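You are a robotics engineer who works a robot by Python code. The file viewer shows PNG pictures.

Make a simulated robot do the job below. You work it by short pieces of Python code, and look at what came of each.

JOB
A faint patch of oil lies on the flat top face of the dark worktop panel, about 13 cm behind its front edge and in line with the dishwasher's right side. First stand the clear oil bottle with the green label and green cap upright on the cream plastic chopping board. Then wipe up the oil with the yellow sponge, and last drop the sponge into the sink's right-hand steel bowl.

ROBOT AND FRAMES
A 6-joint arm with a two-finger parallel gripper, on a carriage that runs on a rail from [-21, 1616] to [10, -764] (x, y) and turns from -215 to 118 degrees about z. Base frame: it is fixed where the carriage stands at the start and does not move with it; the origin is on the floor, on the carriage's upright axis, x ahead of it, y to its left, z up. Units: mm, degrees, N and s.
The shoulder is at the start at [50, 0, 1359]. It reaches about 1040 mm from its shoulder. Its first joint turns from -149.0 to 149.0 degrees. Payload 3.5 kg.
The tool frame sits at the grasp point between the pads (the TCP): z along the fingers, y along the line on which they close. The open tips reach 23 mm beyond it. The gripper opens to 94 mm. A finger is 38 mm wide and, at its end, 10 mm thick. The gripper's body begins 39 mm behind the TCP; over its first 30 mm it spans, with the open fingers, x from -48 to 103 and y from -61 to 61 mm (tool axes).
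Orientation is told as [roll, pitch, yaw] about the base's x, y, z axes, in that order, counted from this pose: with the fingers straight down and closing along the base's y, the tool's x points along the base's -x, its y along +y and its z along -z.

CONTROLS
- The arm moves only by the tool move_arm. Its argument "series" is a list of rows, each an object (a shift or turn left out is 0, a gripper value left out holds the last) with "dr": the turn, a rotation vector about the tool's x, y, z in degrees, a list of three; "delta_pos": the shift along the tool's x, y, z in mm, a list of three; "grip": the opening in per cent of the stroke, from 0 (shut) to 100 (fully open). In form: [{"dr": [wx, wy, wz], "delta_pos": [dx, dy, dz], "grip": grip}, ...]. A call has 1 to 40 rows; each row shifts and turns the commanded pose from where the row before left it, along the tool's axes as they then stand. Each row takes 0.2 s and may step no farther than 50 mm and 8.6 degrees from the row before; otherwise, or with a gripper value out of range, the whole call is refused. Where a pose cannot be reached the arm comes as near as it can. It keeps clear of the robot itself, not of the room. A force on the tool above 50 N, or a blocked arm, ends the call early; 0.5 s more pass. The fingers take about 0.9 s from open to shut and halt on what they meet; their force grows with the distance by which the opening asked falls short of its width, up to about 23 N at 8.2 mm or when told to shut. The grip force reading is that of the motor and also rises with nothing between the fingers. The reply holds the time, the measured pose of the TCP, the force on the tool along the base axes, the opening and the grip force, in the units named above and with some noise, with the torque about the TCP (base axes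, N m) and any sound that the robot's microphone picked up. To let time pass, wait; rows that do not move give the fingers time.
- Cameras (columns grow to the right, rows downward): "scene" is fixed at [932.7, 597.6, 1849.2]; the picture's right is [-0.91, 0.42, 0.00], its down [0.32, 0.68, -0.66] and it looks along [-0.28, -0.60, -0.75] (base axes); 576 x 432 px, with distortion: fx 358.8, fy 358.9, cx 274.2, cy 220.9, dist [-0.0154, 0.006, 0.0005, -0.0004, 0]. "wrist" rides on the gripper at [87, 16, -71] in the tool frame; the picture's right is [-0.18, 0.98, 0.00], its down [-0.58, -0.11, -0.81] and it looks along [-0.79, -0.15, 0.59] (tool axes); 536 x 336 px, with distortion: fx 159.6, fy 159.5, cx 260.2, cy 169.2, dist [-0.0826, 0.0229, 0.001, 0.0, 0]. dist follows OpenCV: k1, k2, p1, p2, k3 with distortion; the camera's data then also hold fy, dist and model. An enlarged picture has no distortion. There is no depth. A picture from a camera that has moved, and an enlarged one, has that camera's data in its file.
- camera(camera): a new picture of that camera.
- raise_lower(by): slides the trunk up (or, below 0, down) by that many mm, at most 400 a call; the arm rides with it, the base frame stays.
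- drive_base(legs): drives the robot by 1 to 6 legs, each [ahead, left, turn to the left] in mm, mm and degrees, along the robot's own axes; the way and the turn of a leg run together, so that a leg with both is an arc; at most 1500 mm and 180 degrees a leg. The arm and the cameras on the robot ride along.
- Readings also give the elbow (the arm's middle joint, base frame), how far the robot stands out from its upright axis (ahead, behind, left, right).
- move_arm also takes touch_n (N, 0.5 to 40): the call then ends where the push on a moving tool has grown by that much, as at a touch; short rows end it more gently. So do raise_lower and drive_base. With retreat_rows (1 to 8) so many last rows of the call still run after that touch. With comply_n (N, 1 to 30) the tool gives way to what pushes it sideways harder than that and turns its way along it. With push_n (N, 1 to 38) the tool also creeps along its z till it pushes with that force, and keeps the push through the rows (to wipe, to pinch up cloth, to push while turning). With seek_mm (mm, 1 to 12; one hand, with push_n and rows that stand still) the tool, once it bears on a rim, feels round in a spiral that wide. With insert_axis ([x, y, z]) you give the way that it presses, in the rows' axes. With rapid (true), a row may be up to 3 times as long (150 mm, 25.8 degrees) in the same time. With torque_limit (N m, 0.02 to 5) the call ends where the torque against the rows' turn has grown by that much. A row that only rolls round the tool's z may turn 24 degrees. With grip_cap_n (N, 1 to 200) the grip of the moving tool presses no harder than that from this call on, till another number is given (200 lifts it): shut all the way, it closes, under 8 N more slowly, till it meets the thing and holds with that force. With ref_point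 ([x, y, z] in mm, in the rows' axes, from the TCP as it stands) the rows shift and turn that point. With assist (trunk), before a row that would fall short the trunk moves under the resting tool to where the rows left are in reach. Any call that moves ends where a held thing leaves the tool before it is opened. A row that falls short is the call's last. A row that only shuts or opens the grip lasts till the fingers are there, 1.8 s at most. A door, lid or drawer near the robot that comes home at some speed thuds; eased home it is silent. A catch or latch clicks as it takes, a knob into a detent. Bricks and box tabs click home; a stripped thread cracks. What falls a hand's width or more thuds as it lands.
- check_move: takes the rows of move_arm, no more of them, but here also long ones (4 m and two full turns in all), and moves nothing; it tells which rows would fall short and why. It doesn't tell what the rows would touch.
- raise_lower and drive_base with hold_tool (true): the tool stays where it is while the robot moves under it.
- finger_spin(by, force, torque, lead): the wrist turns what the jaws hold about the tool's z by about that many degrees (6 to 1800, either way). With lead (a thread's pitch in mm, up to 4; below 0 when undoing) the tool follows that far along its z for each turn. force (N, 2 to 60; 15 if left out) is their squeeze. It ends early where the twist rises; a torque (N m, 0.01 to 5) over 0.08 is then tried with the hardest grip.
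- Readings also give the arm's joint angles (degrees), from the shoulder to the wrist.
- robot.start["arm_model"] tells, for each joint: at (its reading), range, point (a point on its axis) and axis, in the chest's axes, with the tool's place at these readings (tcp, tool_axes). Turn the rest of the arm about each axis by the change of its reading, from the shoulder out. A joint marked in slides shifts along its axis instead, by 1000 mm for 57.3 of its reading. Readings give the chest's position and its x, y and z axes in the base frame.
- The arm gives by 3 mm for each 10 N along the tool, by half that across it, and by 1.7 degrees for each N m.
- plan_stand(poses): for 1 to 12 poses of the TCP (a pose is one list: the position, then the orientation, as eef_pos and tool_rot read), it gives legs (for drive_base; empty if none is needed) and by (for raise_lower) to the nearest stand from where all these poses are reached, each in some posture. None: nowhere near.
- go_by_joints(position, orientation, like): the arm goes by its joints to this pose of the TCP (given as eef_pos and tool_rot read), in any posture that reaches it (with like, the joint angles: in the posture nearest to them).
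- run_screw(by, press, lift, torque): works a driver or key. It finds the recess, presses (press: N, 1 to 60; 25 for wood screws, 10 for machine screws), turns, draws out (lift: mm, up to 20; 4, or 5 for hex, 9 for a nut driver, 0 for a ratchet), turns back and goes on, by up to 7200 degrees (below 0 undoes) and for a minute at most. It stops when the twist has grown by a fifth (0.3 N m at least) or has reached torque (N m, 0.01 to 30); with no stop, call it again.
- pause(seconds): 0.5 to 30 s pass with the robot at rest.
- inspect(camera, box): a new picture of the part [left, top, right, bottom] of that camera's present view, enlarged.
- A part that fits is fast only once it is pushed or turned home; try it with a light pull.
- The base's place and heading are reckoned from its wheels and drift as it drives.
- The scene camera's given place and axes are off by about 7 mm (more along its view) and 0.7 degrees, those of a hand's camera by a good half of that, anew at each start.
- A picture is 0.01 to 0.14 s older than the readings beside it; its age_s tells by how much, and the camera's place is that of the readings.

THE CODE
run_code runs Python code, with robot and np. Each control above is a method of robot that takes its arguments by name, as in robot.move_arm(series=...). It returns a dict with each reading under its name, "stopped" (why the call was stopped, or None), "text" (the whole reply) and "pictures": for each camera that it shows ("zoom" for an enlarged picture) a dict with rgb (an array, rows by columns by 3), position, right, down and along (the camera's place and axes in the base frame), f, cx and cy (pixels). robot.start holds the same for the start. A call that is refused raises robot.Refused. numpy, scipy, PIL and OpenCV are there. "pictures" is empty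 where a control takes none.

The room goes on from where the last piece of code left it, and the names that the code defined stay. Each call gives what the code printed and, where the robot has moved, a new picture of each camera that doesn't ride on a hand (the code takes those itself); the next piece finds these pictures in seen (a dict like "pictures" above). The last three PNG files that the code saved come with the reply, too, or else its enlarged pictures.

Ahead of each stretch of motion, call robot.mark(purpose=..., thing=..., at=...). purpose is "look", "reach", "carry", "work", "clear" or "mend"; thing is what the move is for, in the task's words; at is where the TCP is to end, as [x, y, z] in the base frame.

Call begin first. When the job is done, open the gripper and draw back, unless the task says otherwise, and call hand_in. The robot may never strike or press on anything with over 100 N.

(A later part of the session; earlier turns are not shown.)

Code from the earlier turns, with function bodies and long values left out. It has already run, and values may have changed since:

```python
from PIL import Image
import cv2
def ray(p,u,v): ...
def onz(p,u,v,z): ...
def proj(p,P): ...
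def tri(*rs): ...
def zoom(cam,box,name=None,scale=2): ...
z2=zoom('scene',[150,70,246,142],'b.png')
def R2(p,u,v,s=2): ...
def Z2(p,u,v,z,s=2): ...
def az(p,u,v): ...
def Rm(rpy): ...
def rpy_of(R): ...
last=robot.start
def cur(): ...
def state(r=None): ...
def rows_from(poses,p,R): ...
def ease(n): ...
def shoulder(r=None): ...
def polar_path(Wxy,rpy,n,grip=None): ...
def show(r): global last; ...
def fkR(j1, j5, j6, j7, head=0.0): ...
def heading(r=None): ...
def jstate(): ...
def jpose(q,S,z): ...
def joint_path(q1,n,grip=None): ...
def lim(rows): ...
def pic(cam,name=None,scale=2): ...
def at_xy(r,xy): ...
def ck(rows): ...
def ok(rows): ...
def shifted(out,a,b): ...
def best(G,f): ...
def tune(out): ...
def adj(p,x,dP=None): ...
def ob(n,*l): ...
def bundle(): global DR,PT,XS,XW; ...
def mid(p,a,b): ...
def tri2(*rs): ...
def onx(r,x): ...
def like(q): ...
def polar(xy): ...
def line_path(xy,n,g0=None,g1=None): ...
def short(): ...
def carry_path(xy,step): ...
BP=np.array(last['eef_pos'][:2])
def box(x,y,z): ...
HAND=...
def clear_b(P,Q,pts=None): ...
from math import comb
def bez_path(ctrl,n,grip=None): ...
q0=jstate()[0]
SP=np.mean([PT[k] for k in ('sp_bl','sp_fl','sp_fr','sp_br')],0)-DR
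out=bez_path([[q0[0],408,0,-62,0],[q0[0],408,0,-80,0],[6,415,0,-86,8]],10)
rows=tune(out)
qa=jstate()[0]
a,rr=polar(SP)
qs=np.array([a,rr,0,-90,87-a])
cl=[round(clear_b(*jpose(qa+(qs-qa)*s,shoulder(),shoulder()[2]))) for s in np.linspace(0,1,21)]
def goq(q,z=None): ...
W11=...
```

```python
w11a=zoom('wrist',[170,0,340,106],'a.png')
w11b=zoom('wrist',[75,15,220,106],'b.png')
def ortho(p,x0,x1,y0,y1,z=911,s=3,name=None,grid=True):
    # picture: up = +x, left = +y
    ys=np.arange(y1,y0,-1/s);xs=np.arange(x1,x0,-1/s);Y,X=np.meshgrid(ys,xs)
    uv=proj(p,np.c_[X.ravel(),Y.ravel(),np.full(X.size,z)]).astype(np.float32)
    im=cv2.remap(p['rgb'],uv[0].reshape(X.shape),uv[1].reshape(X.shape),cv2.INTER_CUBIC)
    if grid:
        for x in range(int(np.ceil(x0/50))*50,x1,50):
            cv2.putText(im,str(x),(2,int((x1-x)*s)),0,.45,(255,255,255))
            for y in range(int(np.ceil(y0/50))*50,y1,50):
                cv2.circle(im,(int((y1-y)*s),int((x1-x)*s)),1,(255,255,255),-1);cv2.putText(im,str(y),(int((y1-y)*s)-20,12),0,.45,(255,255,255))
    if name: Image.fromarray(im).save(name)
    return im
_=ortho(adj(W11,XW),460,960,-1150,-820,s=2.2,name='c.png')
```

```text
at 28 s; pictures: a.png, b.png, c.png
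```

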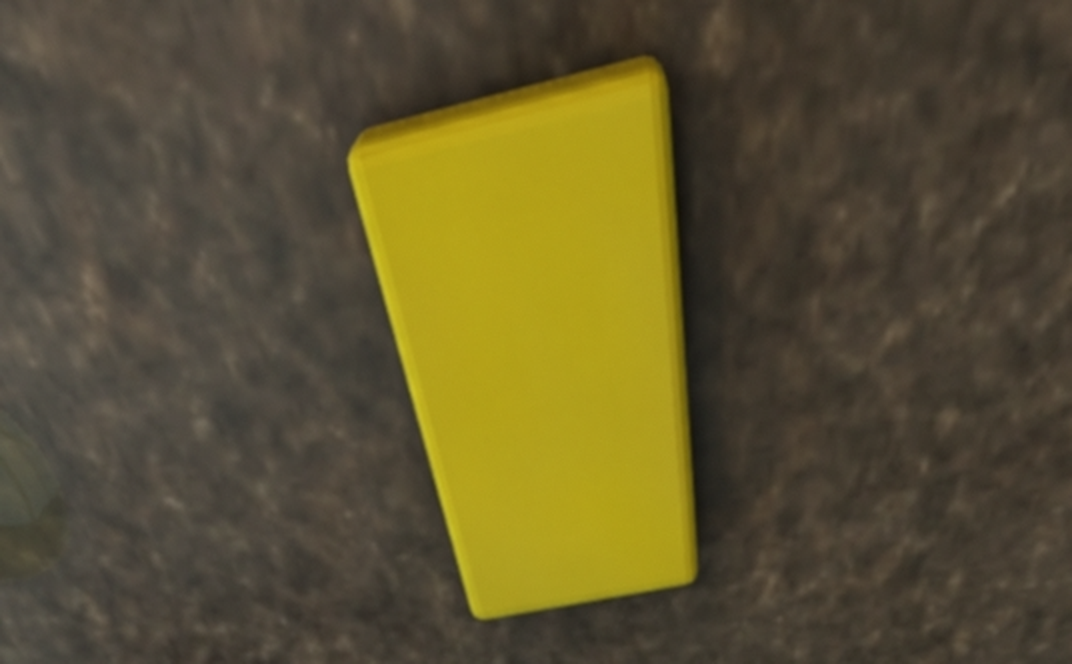

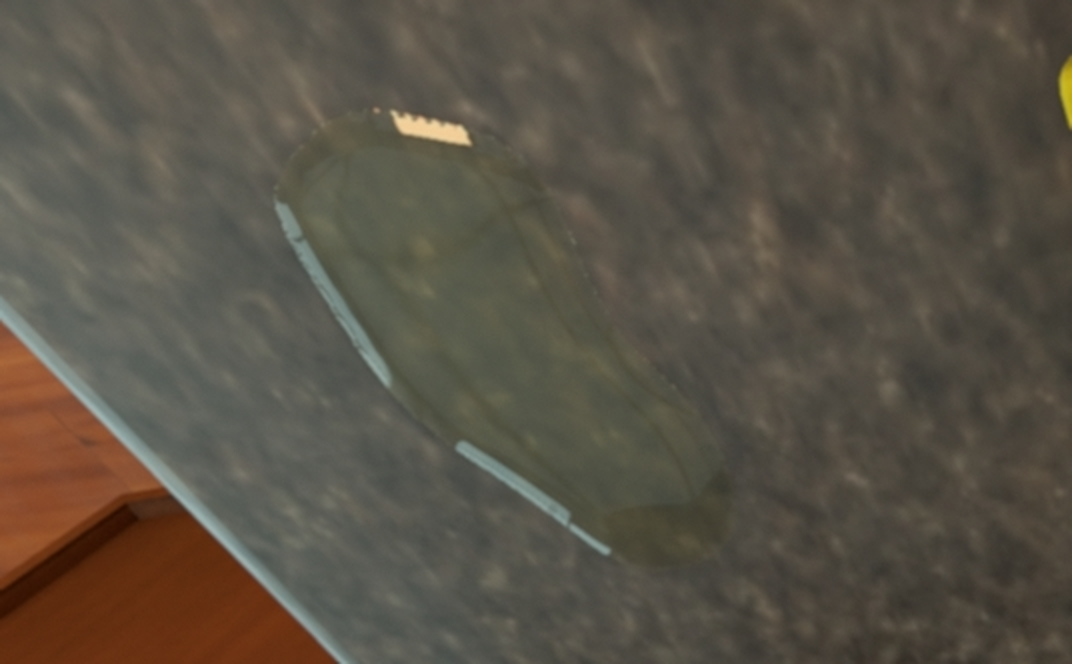

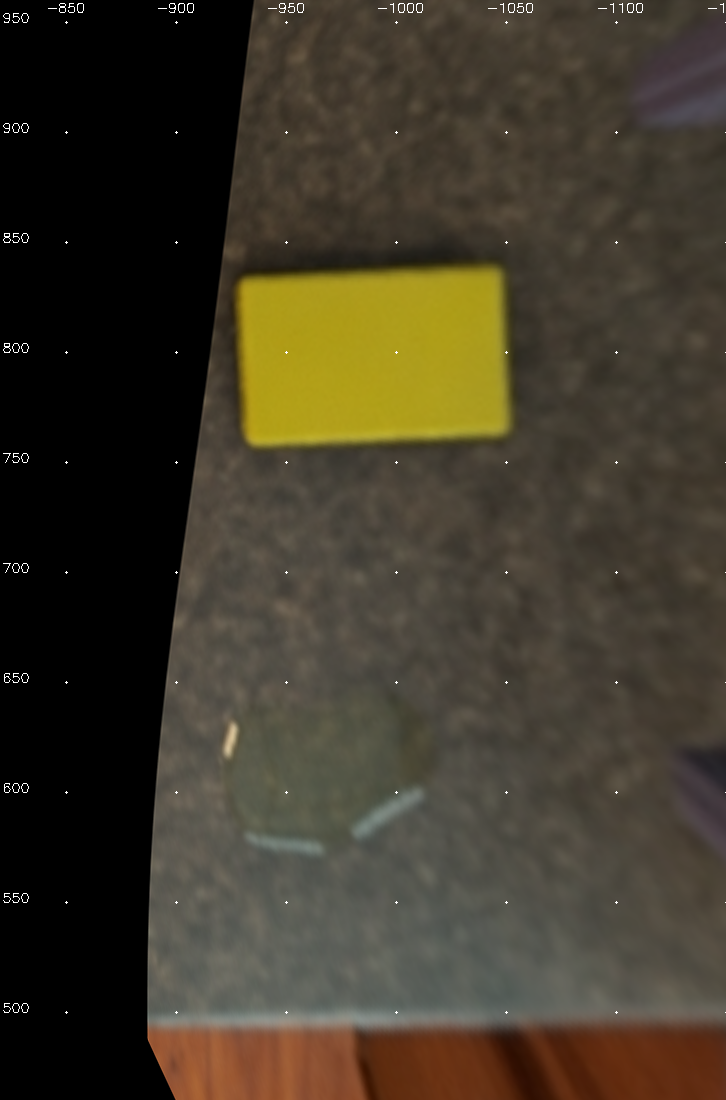

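```python
f=adj(w11a,XW)
print([Z2(f,*a,932) for a in [(346,160),(668,82),(697,583),(475,622)]])
robot.mark(purpose='reach',thing='yellow sponge',at=[802,-988,942])
show(robot.raise_lower(by=942-1130.6))
W12=pic('wrist','a.png');zb=zoom('scene',[105,65,201,137],'b.png')
```

```text
[array([ 762.4, -931.7,  932. ]), array([ 833.7, -928.9,  932. ]), array([  838.5, -1037.3,   932. ]), array([  767.9, -1041. ,   932. ])]
{'stopped': None, 'clock': 31.1, 'eef_pos': [802.3, -986.9, 941.4], 'tool_rot': [-0.1, 0.0, -86.9], 'wrist_force': [0.7, 0.0, 0.3], 'wrist_torque': [0.03, -0.01, 0.01], 'opening': 93.7, 'grasp_force': 0.1, 'joint angles': [21.0, 0.0, 11.4, 11.4, -0.1, -90.1, 65.9], 'chest position': [8.5, -700.3, 1113.8]}
at 31 s; pictures: scene, a.png, b.png
```

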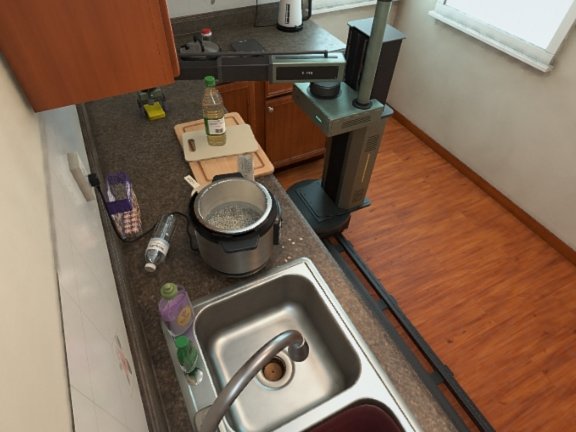

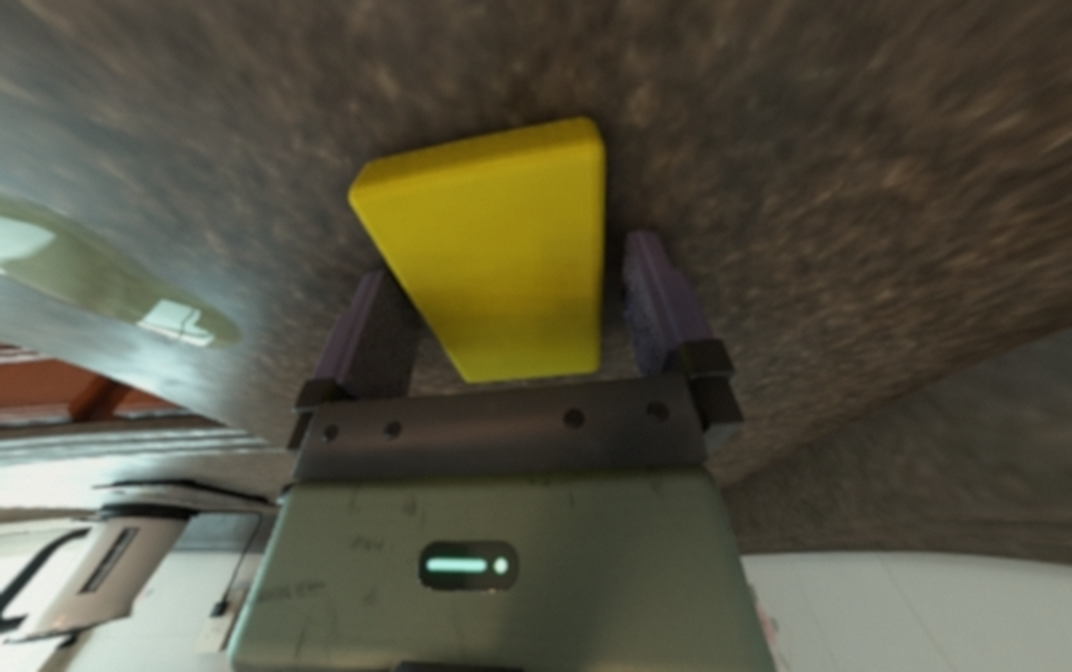

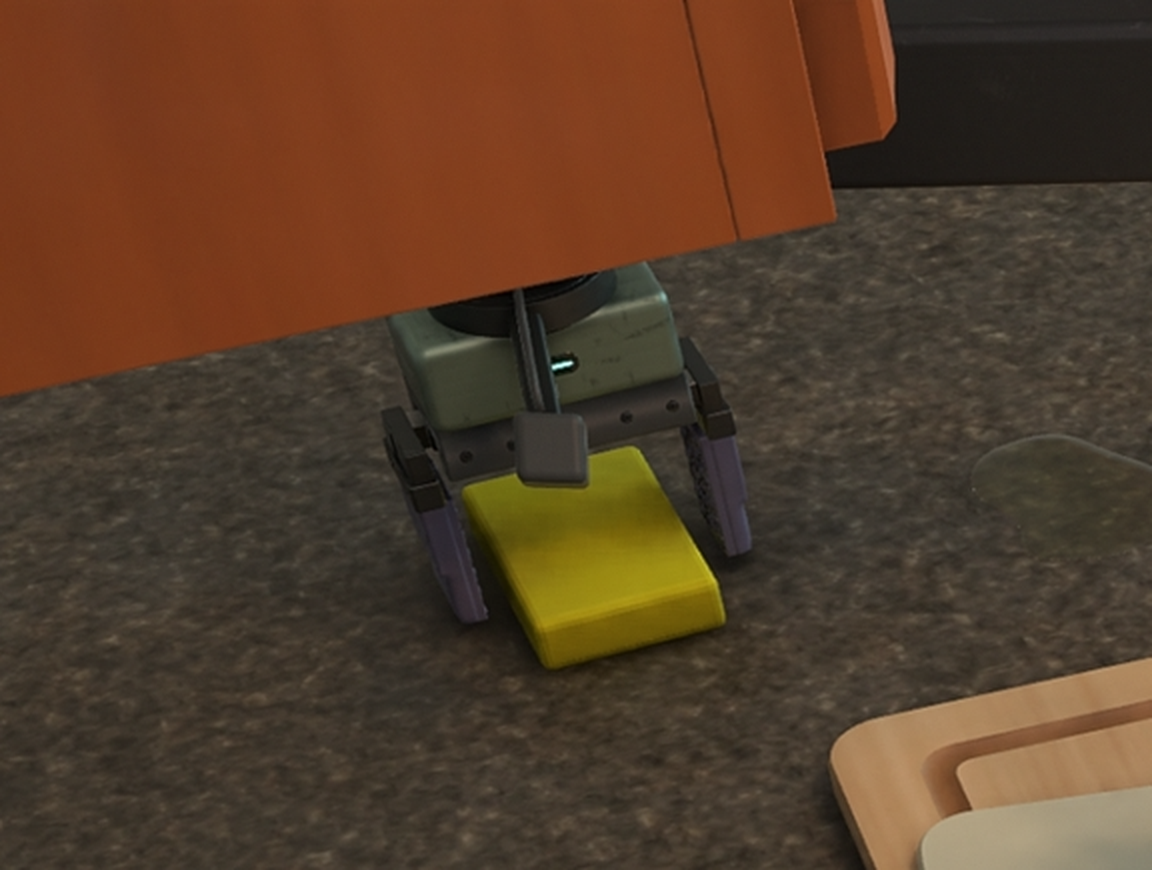

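```python
show(robot.move_arm(series=[{'grip':0}]))
robot.mark(purpose='work',thing='patch of oil',at=[802,-987,939])
show(robot.raise_lower(by=-2.5))
W13=pic('wrist','a.png');zb=zoom('scene',[105,65,201,137],'b.png')
```

```text
{'stopped': None, 'clock': 32.8, 'eef_pos': [801.3, -986.9, 941.1], 'tool_rot': [-0.2, -0.1, -86.8], 'wrist_force': [0.3, 0.1, 3.9], 'wrist_torque': [0.01, 0.0, 0.02], 'opening': 27.1, 'grasp_force': 19.9, 'joint angles': [21.0, 0.0, 11.4, 11.4, -0.2, -90.1, 65.9], 'chest position': [8.8, -699.7, 1113.0]}
{'stopped': None, 'clock': 33.6, 'eef_pos': [801.6, -987.5, 940.3], 'tool_rot': [-0.1, -0.2, -86.8], 'wrist_force': [1.3, -0.7, 8.5], 'wrist_torque': [0.01, -0.02, 0.01], 'opening': 25.3, 'grasp_force': 22.5, 'joint angles': [21.0, 0.0, 11.4, 11.4, -0.2, -90.0, 65.9], 'chest position': [9.1, -700.9, 1112.6]}
at 34 s; pictures: scene, a.png, b.png
```

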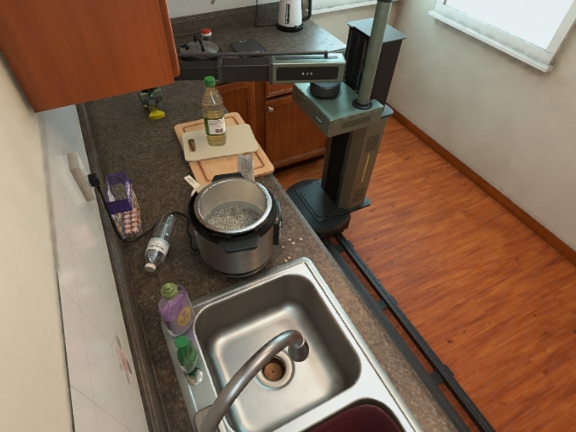

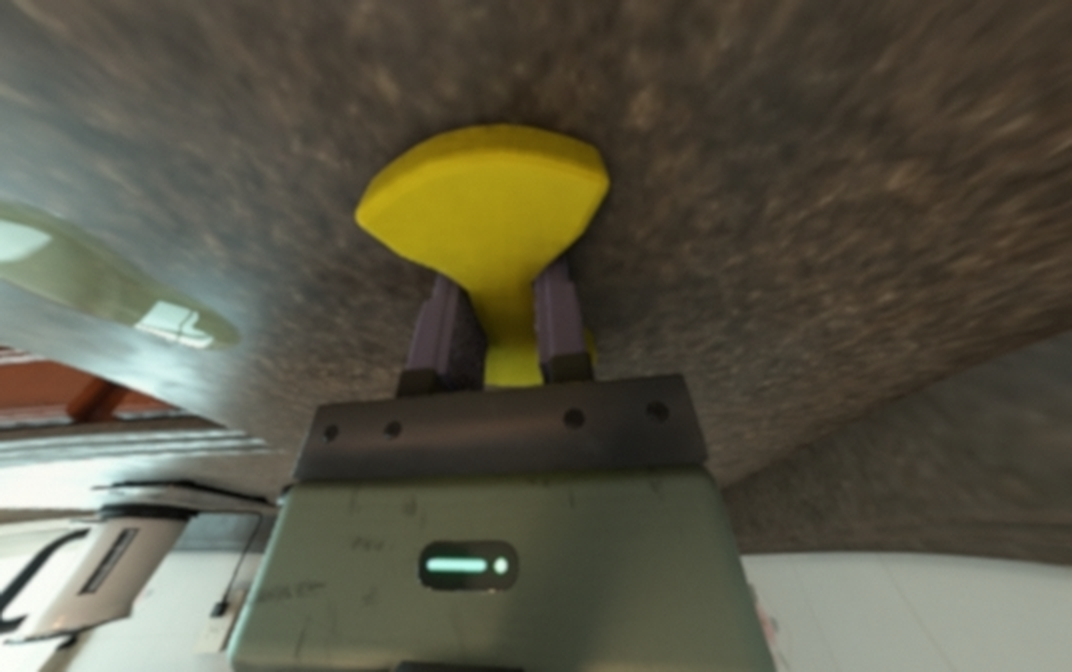

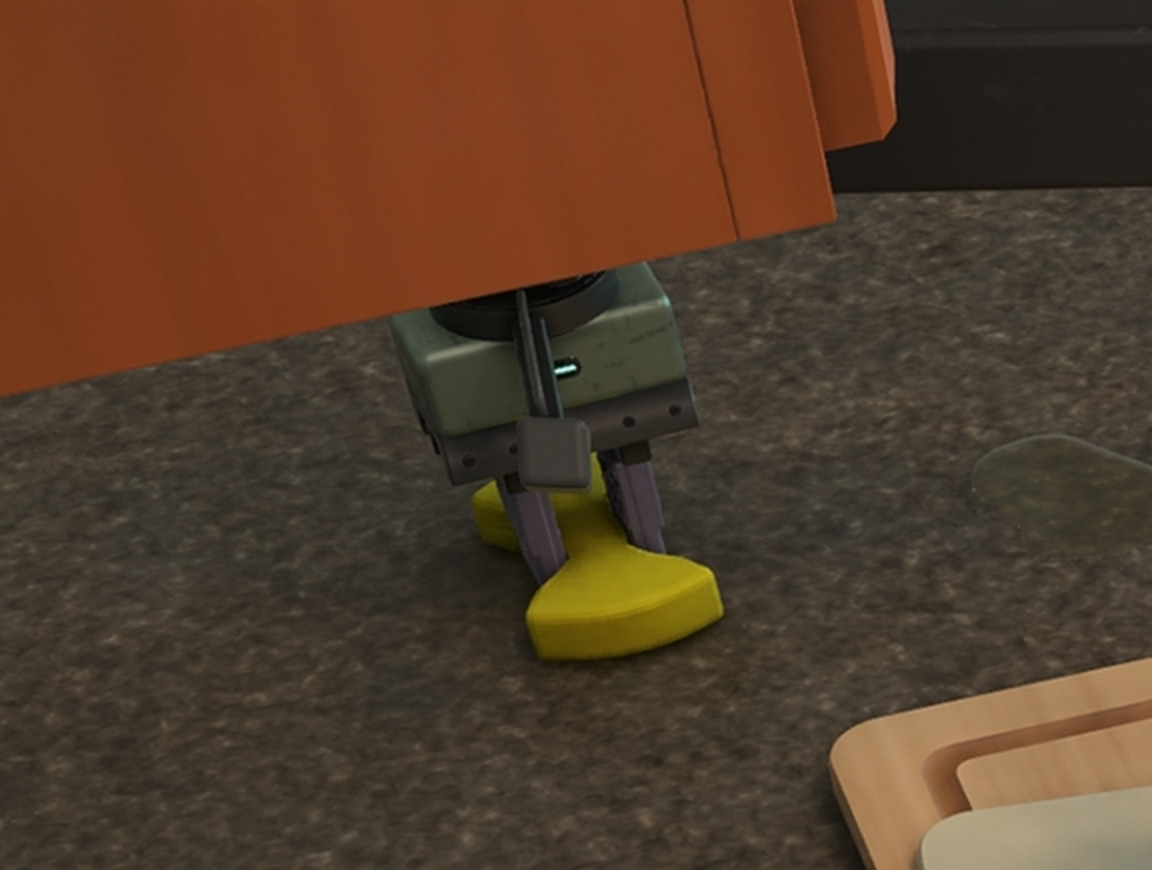

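```python
from scipy.interpolate import PchipInterpolator
def wipe_path(keys):
    # keys: (rows, x, y); cosine strokes along x, smooth shifts along y
    p,R=state();T=np.r_[0,np.cumsum([k[0] for k in keys])];X=np.r_[p[0],[k[1] for k in keys]];Y=np.r_[p[1],[k[2] for k in keys]];out=[]
    for i,k in enumerate(keys):
        for j,s in enumerate(ease(k[0])):
            t=min(1,(j+1)/(0.4*k[0]));sy=3*t*t-2*t**3
            out.append((np.array([X[i]+(X[i+1]-X[i])*s,Y[i]+(Y[i+1]-Y[i])*sy,p[2]]),R,None))
    return out
out=wipe_path([(14,545,-976),(10,700,-960)])
rows=tune(out)
robot.mark(purpose='work',thing='patch of oil',at=[700,-960,940])
show(robot.move_arm(series=rows));print(short())
W14=pic('wrist','a.png');zb=zoom('scene',[135,70,231,142],'b.png')
```

```text
tuned (np.float64(0.25), np.float64(3.0)) (np.float64(-0.875), np.float64(3.75)) (np.float64(25.1), np.float64(0.0)) True
{'stopped': None, 'clock': 39.1, 'eef_pos': [700.2, -957.6, 939.8], 'tool_rot': [0.0, 0.1, -86.9], 'wrist_force': [-0.2, -0.7, -0.4], 'wrist_torque': [0.01, -0.01, 0.01], 'opening': 18.2, 'grasp_force': 22.4, 'joint angles': [21.8, 0.0, 8.4, 8.4, 0.1, -90.0, 65.0], 'chest position': [9.0, -701.5, 1111.7]}
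[]
at 39 s; pictures: scene, a.png, b.png
```

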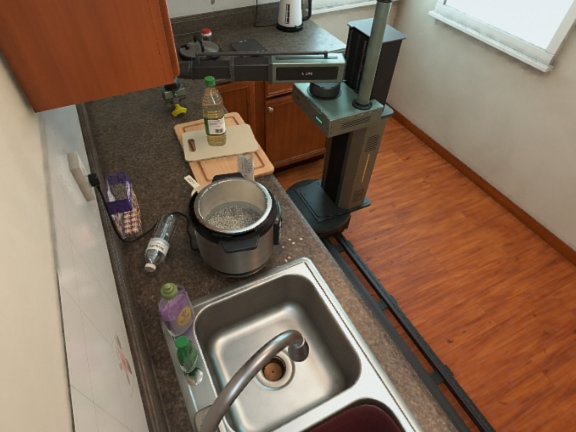

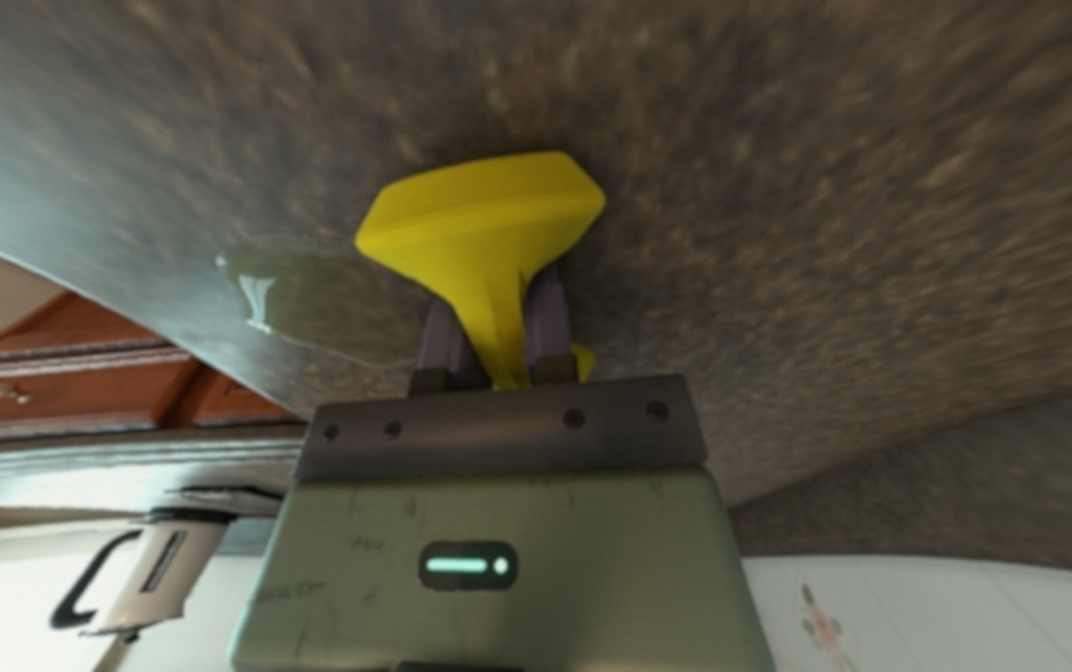

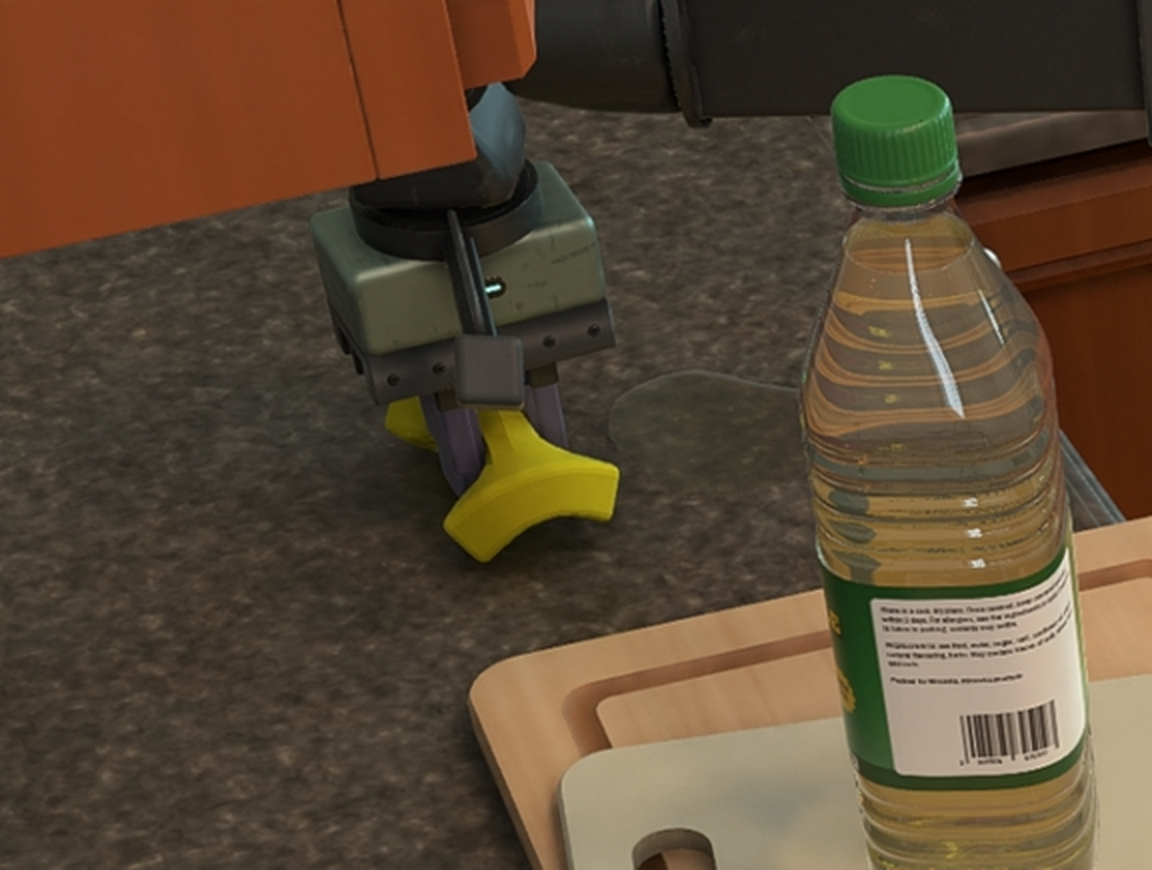

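```python
robot.mark(purpose='mend',thing='yellow sponge',at=[700,-958,940])
show(robot.move_arm(series=[{'grip':45},{'grip':65},{'grip':86}]))
W15=pic('wrist','a.png');zb=zoom('scene',[135,70,231,142],'b.png')
_=ortho(adj(W15,XW),460,800,-1120,-850,s=3,name='c.png')
```

```text
{'stopped': None, 'clock': 40.5, 'eef_pos': [700.0, -957.6, 939.8], 'tool_rot': [0.1, 0.1, -86.9], 'wrist_force': [0.1, -0.1, -0.4], 'wrist_torque': [0.02, 0.0, 0.02], 'opening': 80.7, 'grasp_force': 0.0, 'joint angles': [21.9, 0.0, 8.4, 8.4, 0.1, -90.0, 65.0], 'chest position': [9.0, -701.5, 1111.7]}
at 41 s; pictures: scene, a.png, b.png, c.png
```

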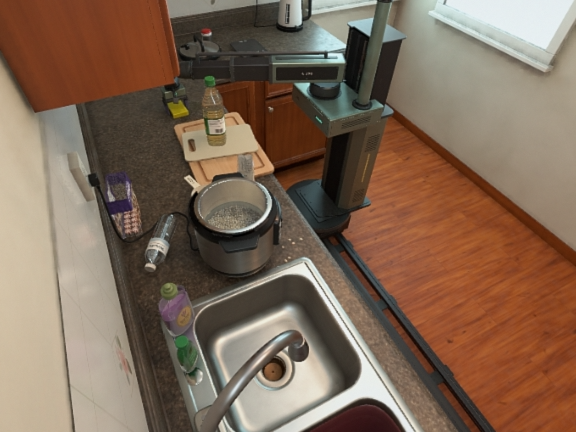

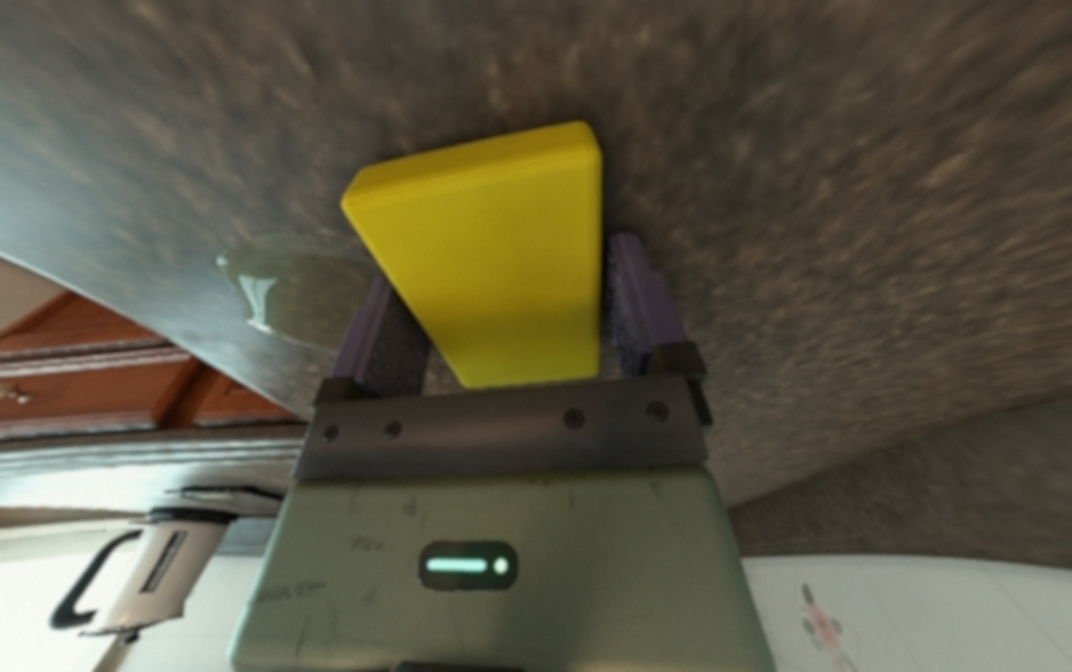

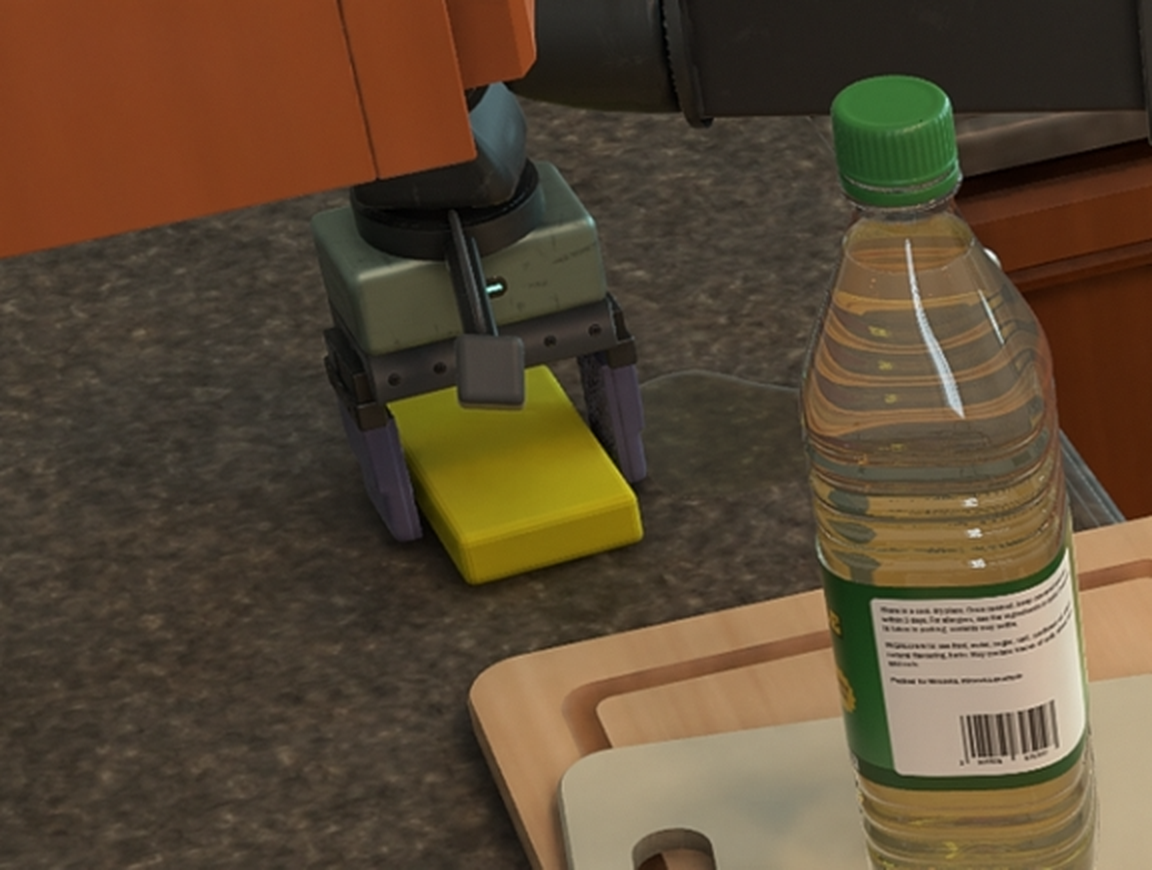

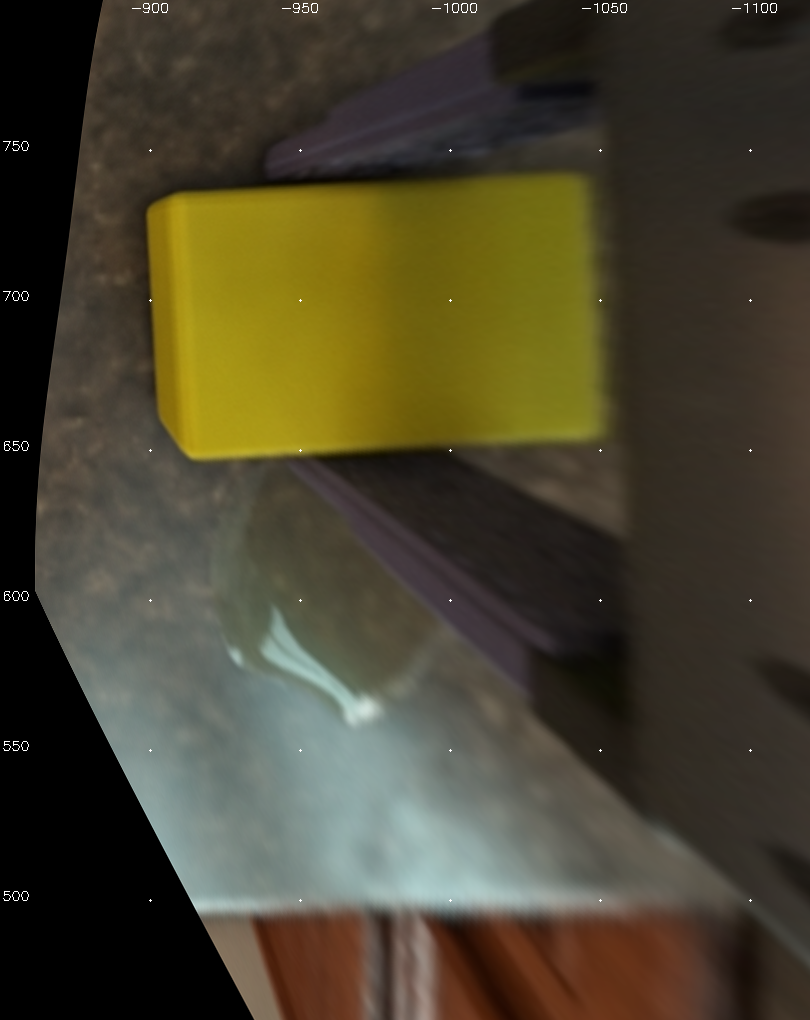

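```python
robot.mark(purpose='mend',thing='yellow sponge',at=[700,-958,943])
show(robot.raise_lower(by=3))
show(robot.move_arm(series=[{'grip':54}]))
robot.mark(purpose='work',thing='patch of oil',at=[700,-958,939])
show(robot.raise_lower(by=-3.5))
W16=pic('wrist','a.png');zb=zoom('scene',[135,70,231,142],'b.png')
```

```text
{'stopped': None, 'clock': 41.1, 'eef_pos': [700.8, -958.2, 943.0], 'tool_rot': [0.1, 0.1, -86.9], 'wrist_force': [0.2, -0.6, 0.0], 'wrist_torque': [-0.03, -0.02, 0.04], 'opening': 80.7, 'grasp_force': 0.1, 'joint angles': [21.9, 0.0, 8.4, 8.4, 0.1, -90.0, 65.0], 'chest position': [8.8, -700.9, 1114.8]}
{'stopped': None, 'clock': 41.8, 'eef_pos': [700.8, -958.2, 942.7], 'tool_rot': [0.1, 0.1, -86.9], 'wrist_force': [0.4, -0.3, 0.2], 'wrist_torque': [-0.01, 0.01, -0.03], 'opening': 52.9, 'grasp_force': 6.2, 'joint angles': [21.9, 0.0, 8.4, 8.4, 0.1, -90.0, 65.0], 'chest position': [8.8, -700.9, 1114.6]}
{'stopped': None, 'clock': 42.4, 'eef_pos': [700.1, -957.9, 939.4], 'tool_rot': [0.1, 0.0, -86.9], 'wrist_force': [0.2, -0.3, 8.6], 'wrist_torque': [-0.02, -0.02, -0.03], 'opening': 53.4, 'grasp_force': 7.1, 'joint angles': [21.9, 0.0, 8.4, 8.4, 0.1, -89.9, 65.0], 'chest position': [8.7, -700.8, 1111.1]}
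at 42 s; pictures: scene, a.png, b.png
```

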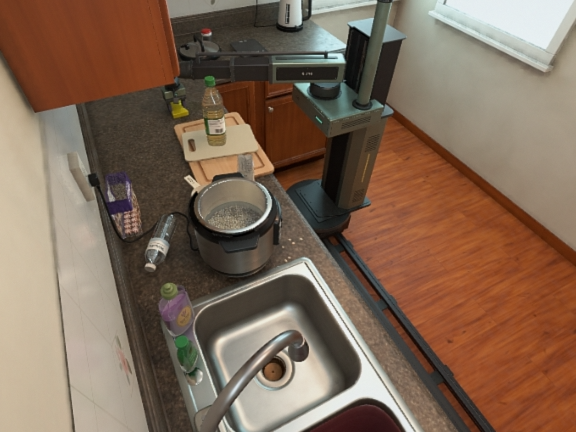

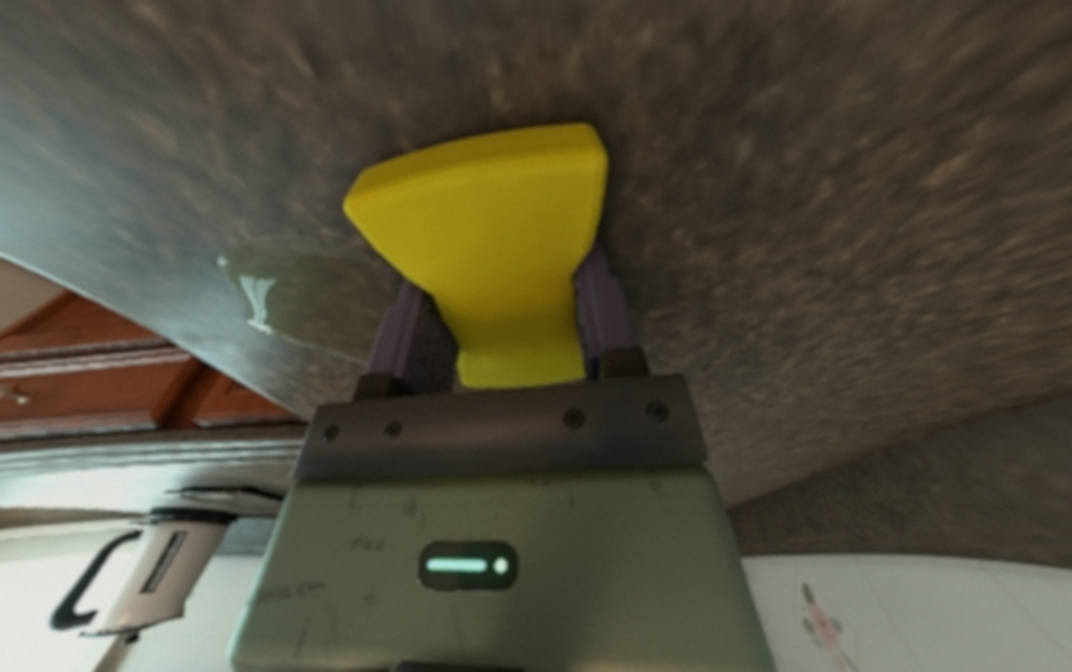

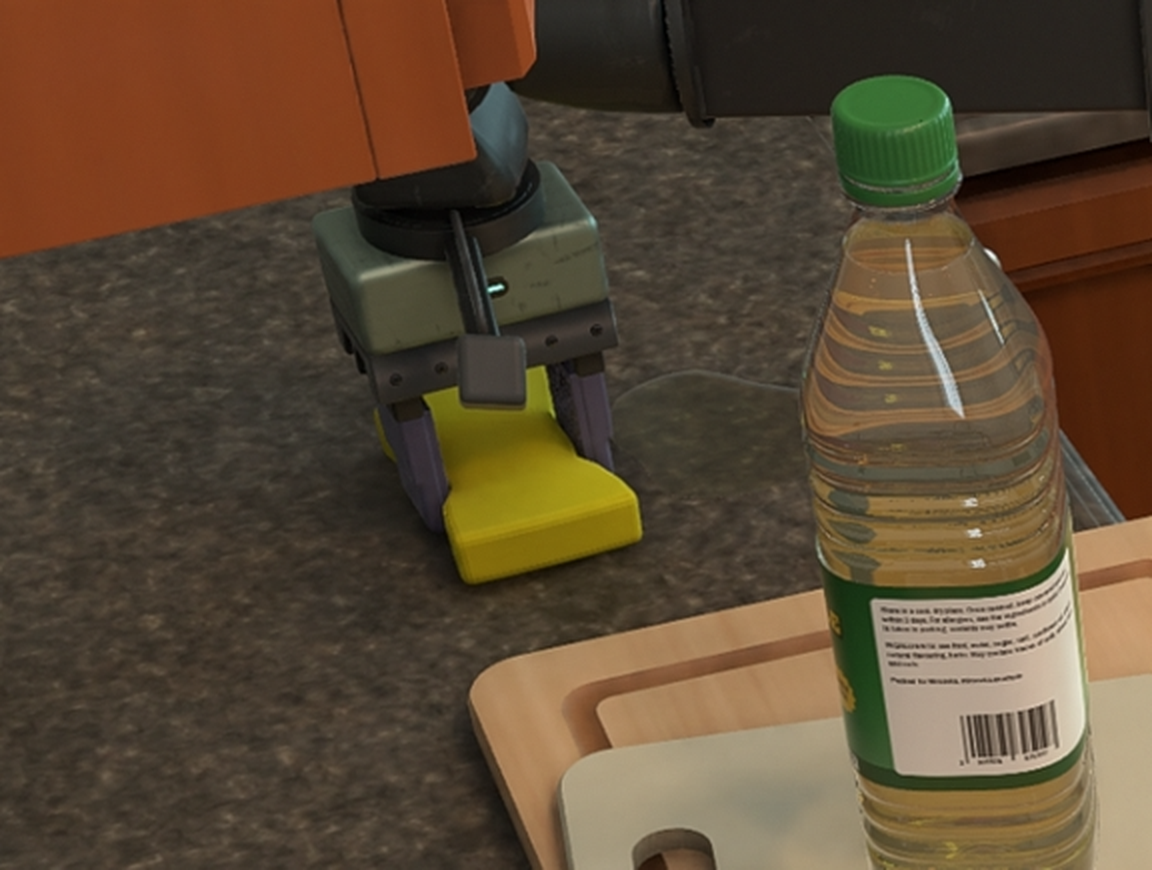

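```python
out=wipe_path([(14,560,-976),(14,700,-968)])
rows=tune(out)
robot.mark(purpose='work',thing='patch of oil',at=[700,-968,939])
show(robot.move_arm(series=rows));print(short())
W17=pic('wrist','a.png');zb=zoom('scene',[135,70,231,142],'b.png')
wz=zoom('wrist',[40,80,240,205],'c.png')
```

```text
tuned (np.float64(0.25), np.float64(3.5)) (np.float64(-1.125), np.float64(3.75)) (np.float64(13.7), np.float64(0.0)) True
{'stopped': None, 'clock': 48.3, 'eef_pos': [699.3, -966.4, 938.4], 'tool_rot': [-0.1, 0.0, -86.9], 'wrist_force': [-1.8, -0.6, 2.5], 'wrist_torque': [0.0, 0.03, -0.01], 'opening': 53.0, 'grasp_force': 6.0, 'joint angles': [22.5, 0.0, 8.4, 8.4, 0.0, -90.1, 64.3], 'chest position': [8.9, -700.9, 1111.1]}
[]
at 48 s; pictures: scene, a.png, b.png, c.png
```

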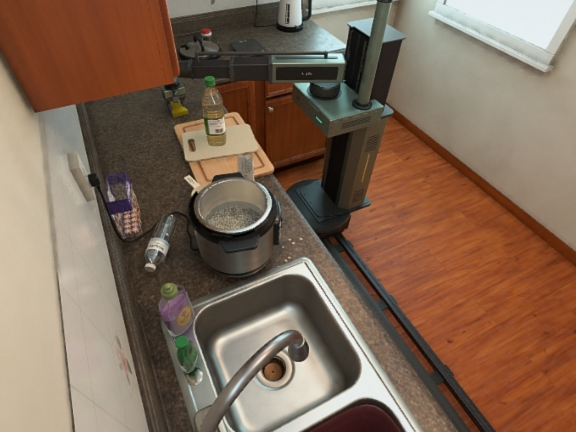

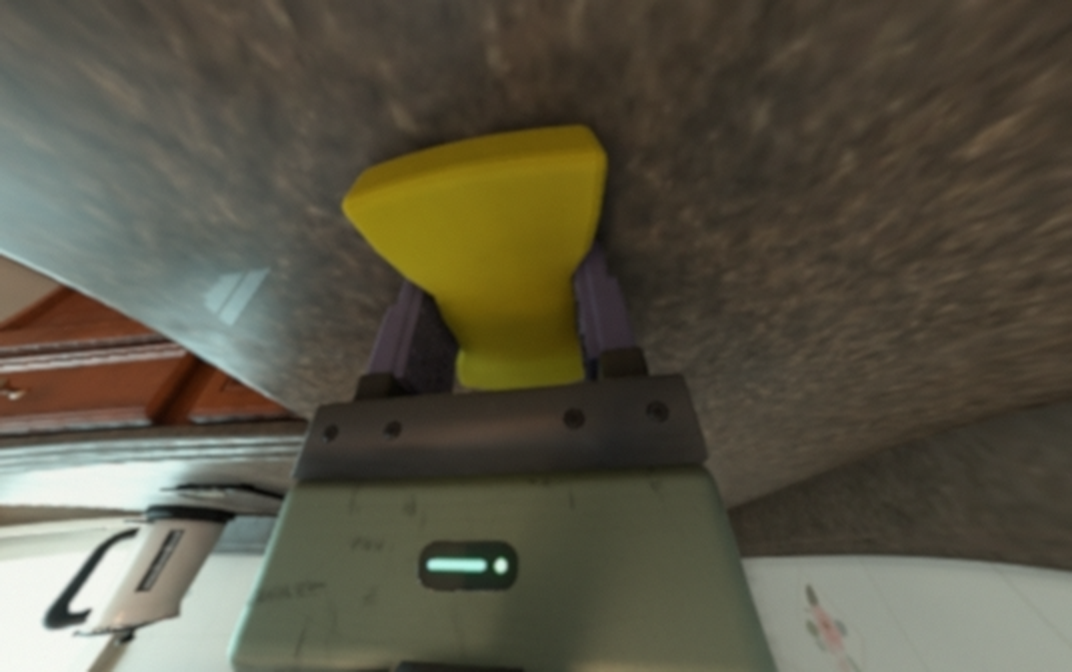

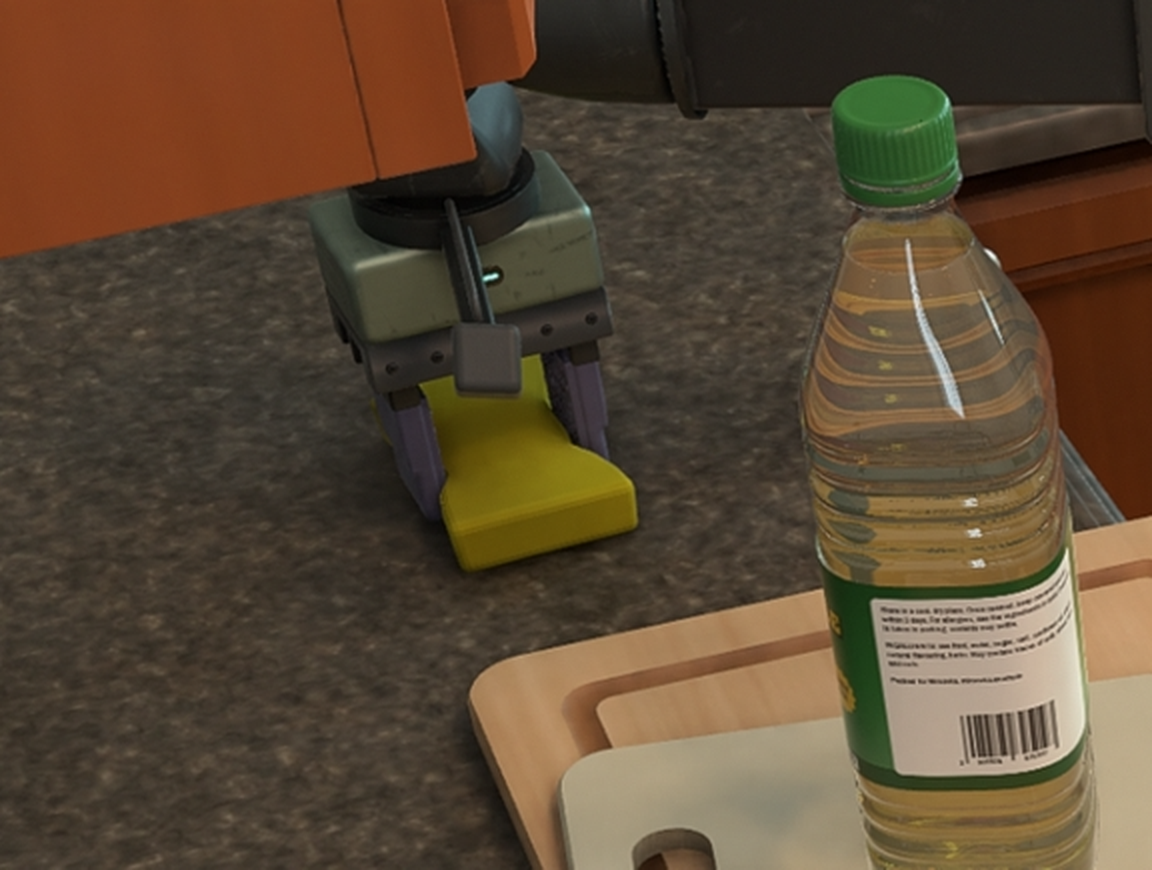

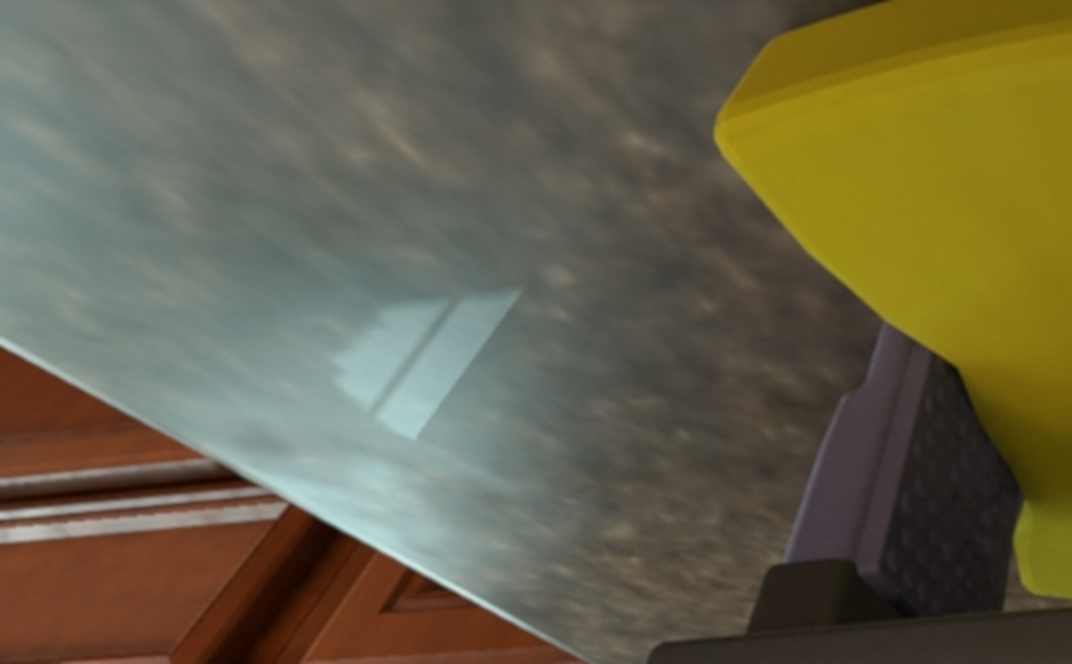

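```python
_=ortho(adj(wz,XW),480,700,-1080,-880,s=4,name='a.png')
A=ortho(adj(z2,XS),480,760,-1080,-860,s=2.5);Bm=ortho(adj(zb,XS),480,760,-1080,-860,s=2.5)
Image.fromarray(np.clip((np.hstack([A,Bm]).astype(float)-30)*3,0,255).astype(np.uint8)).save('b.png')
wz17=wz;zb17=zb
```

```text
at 48 s; pictures: a.png, b.png
```

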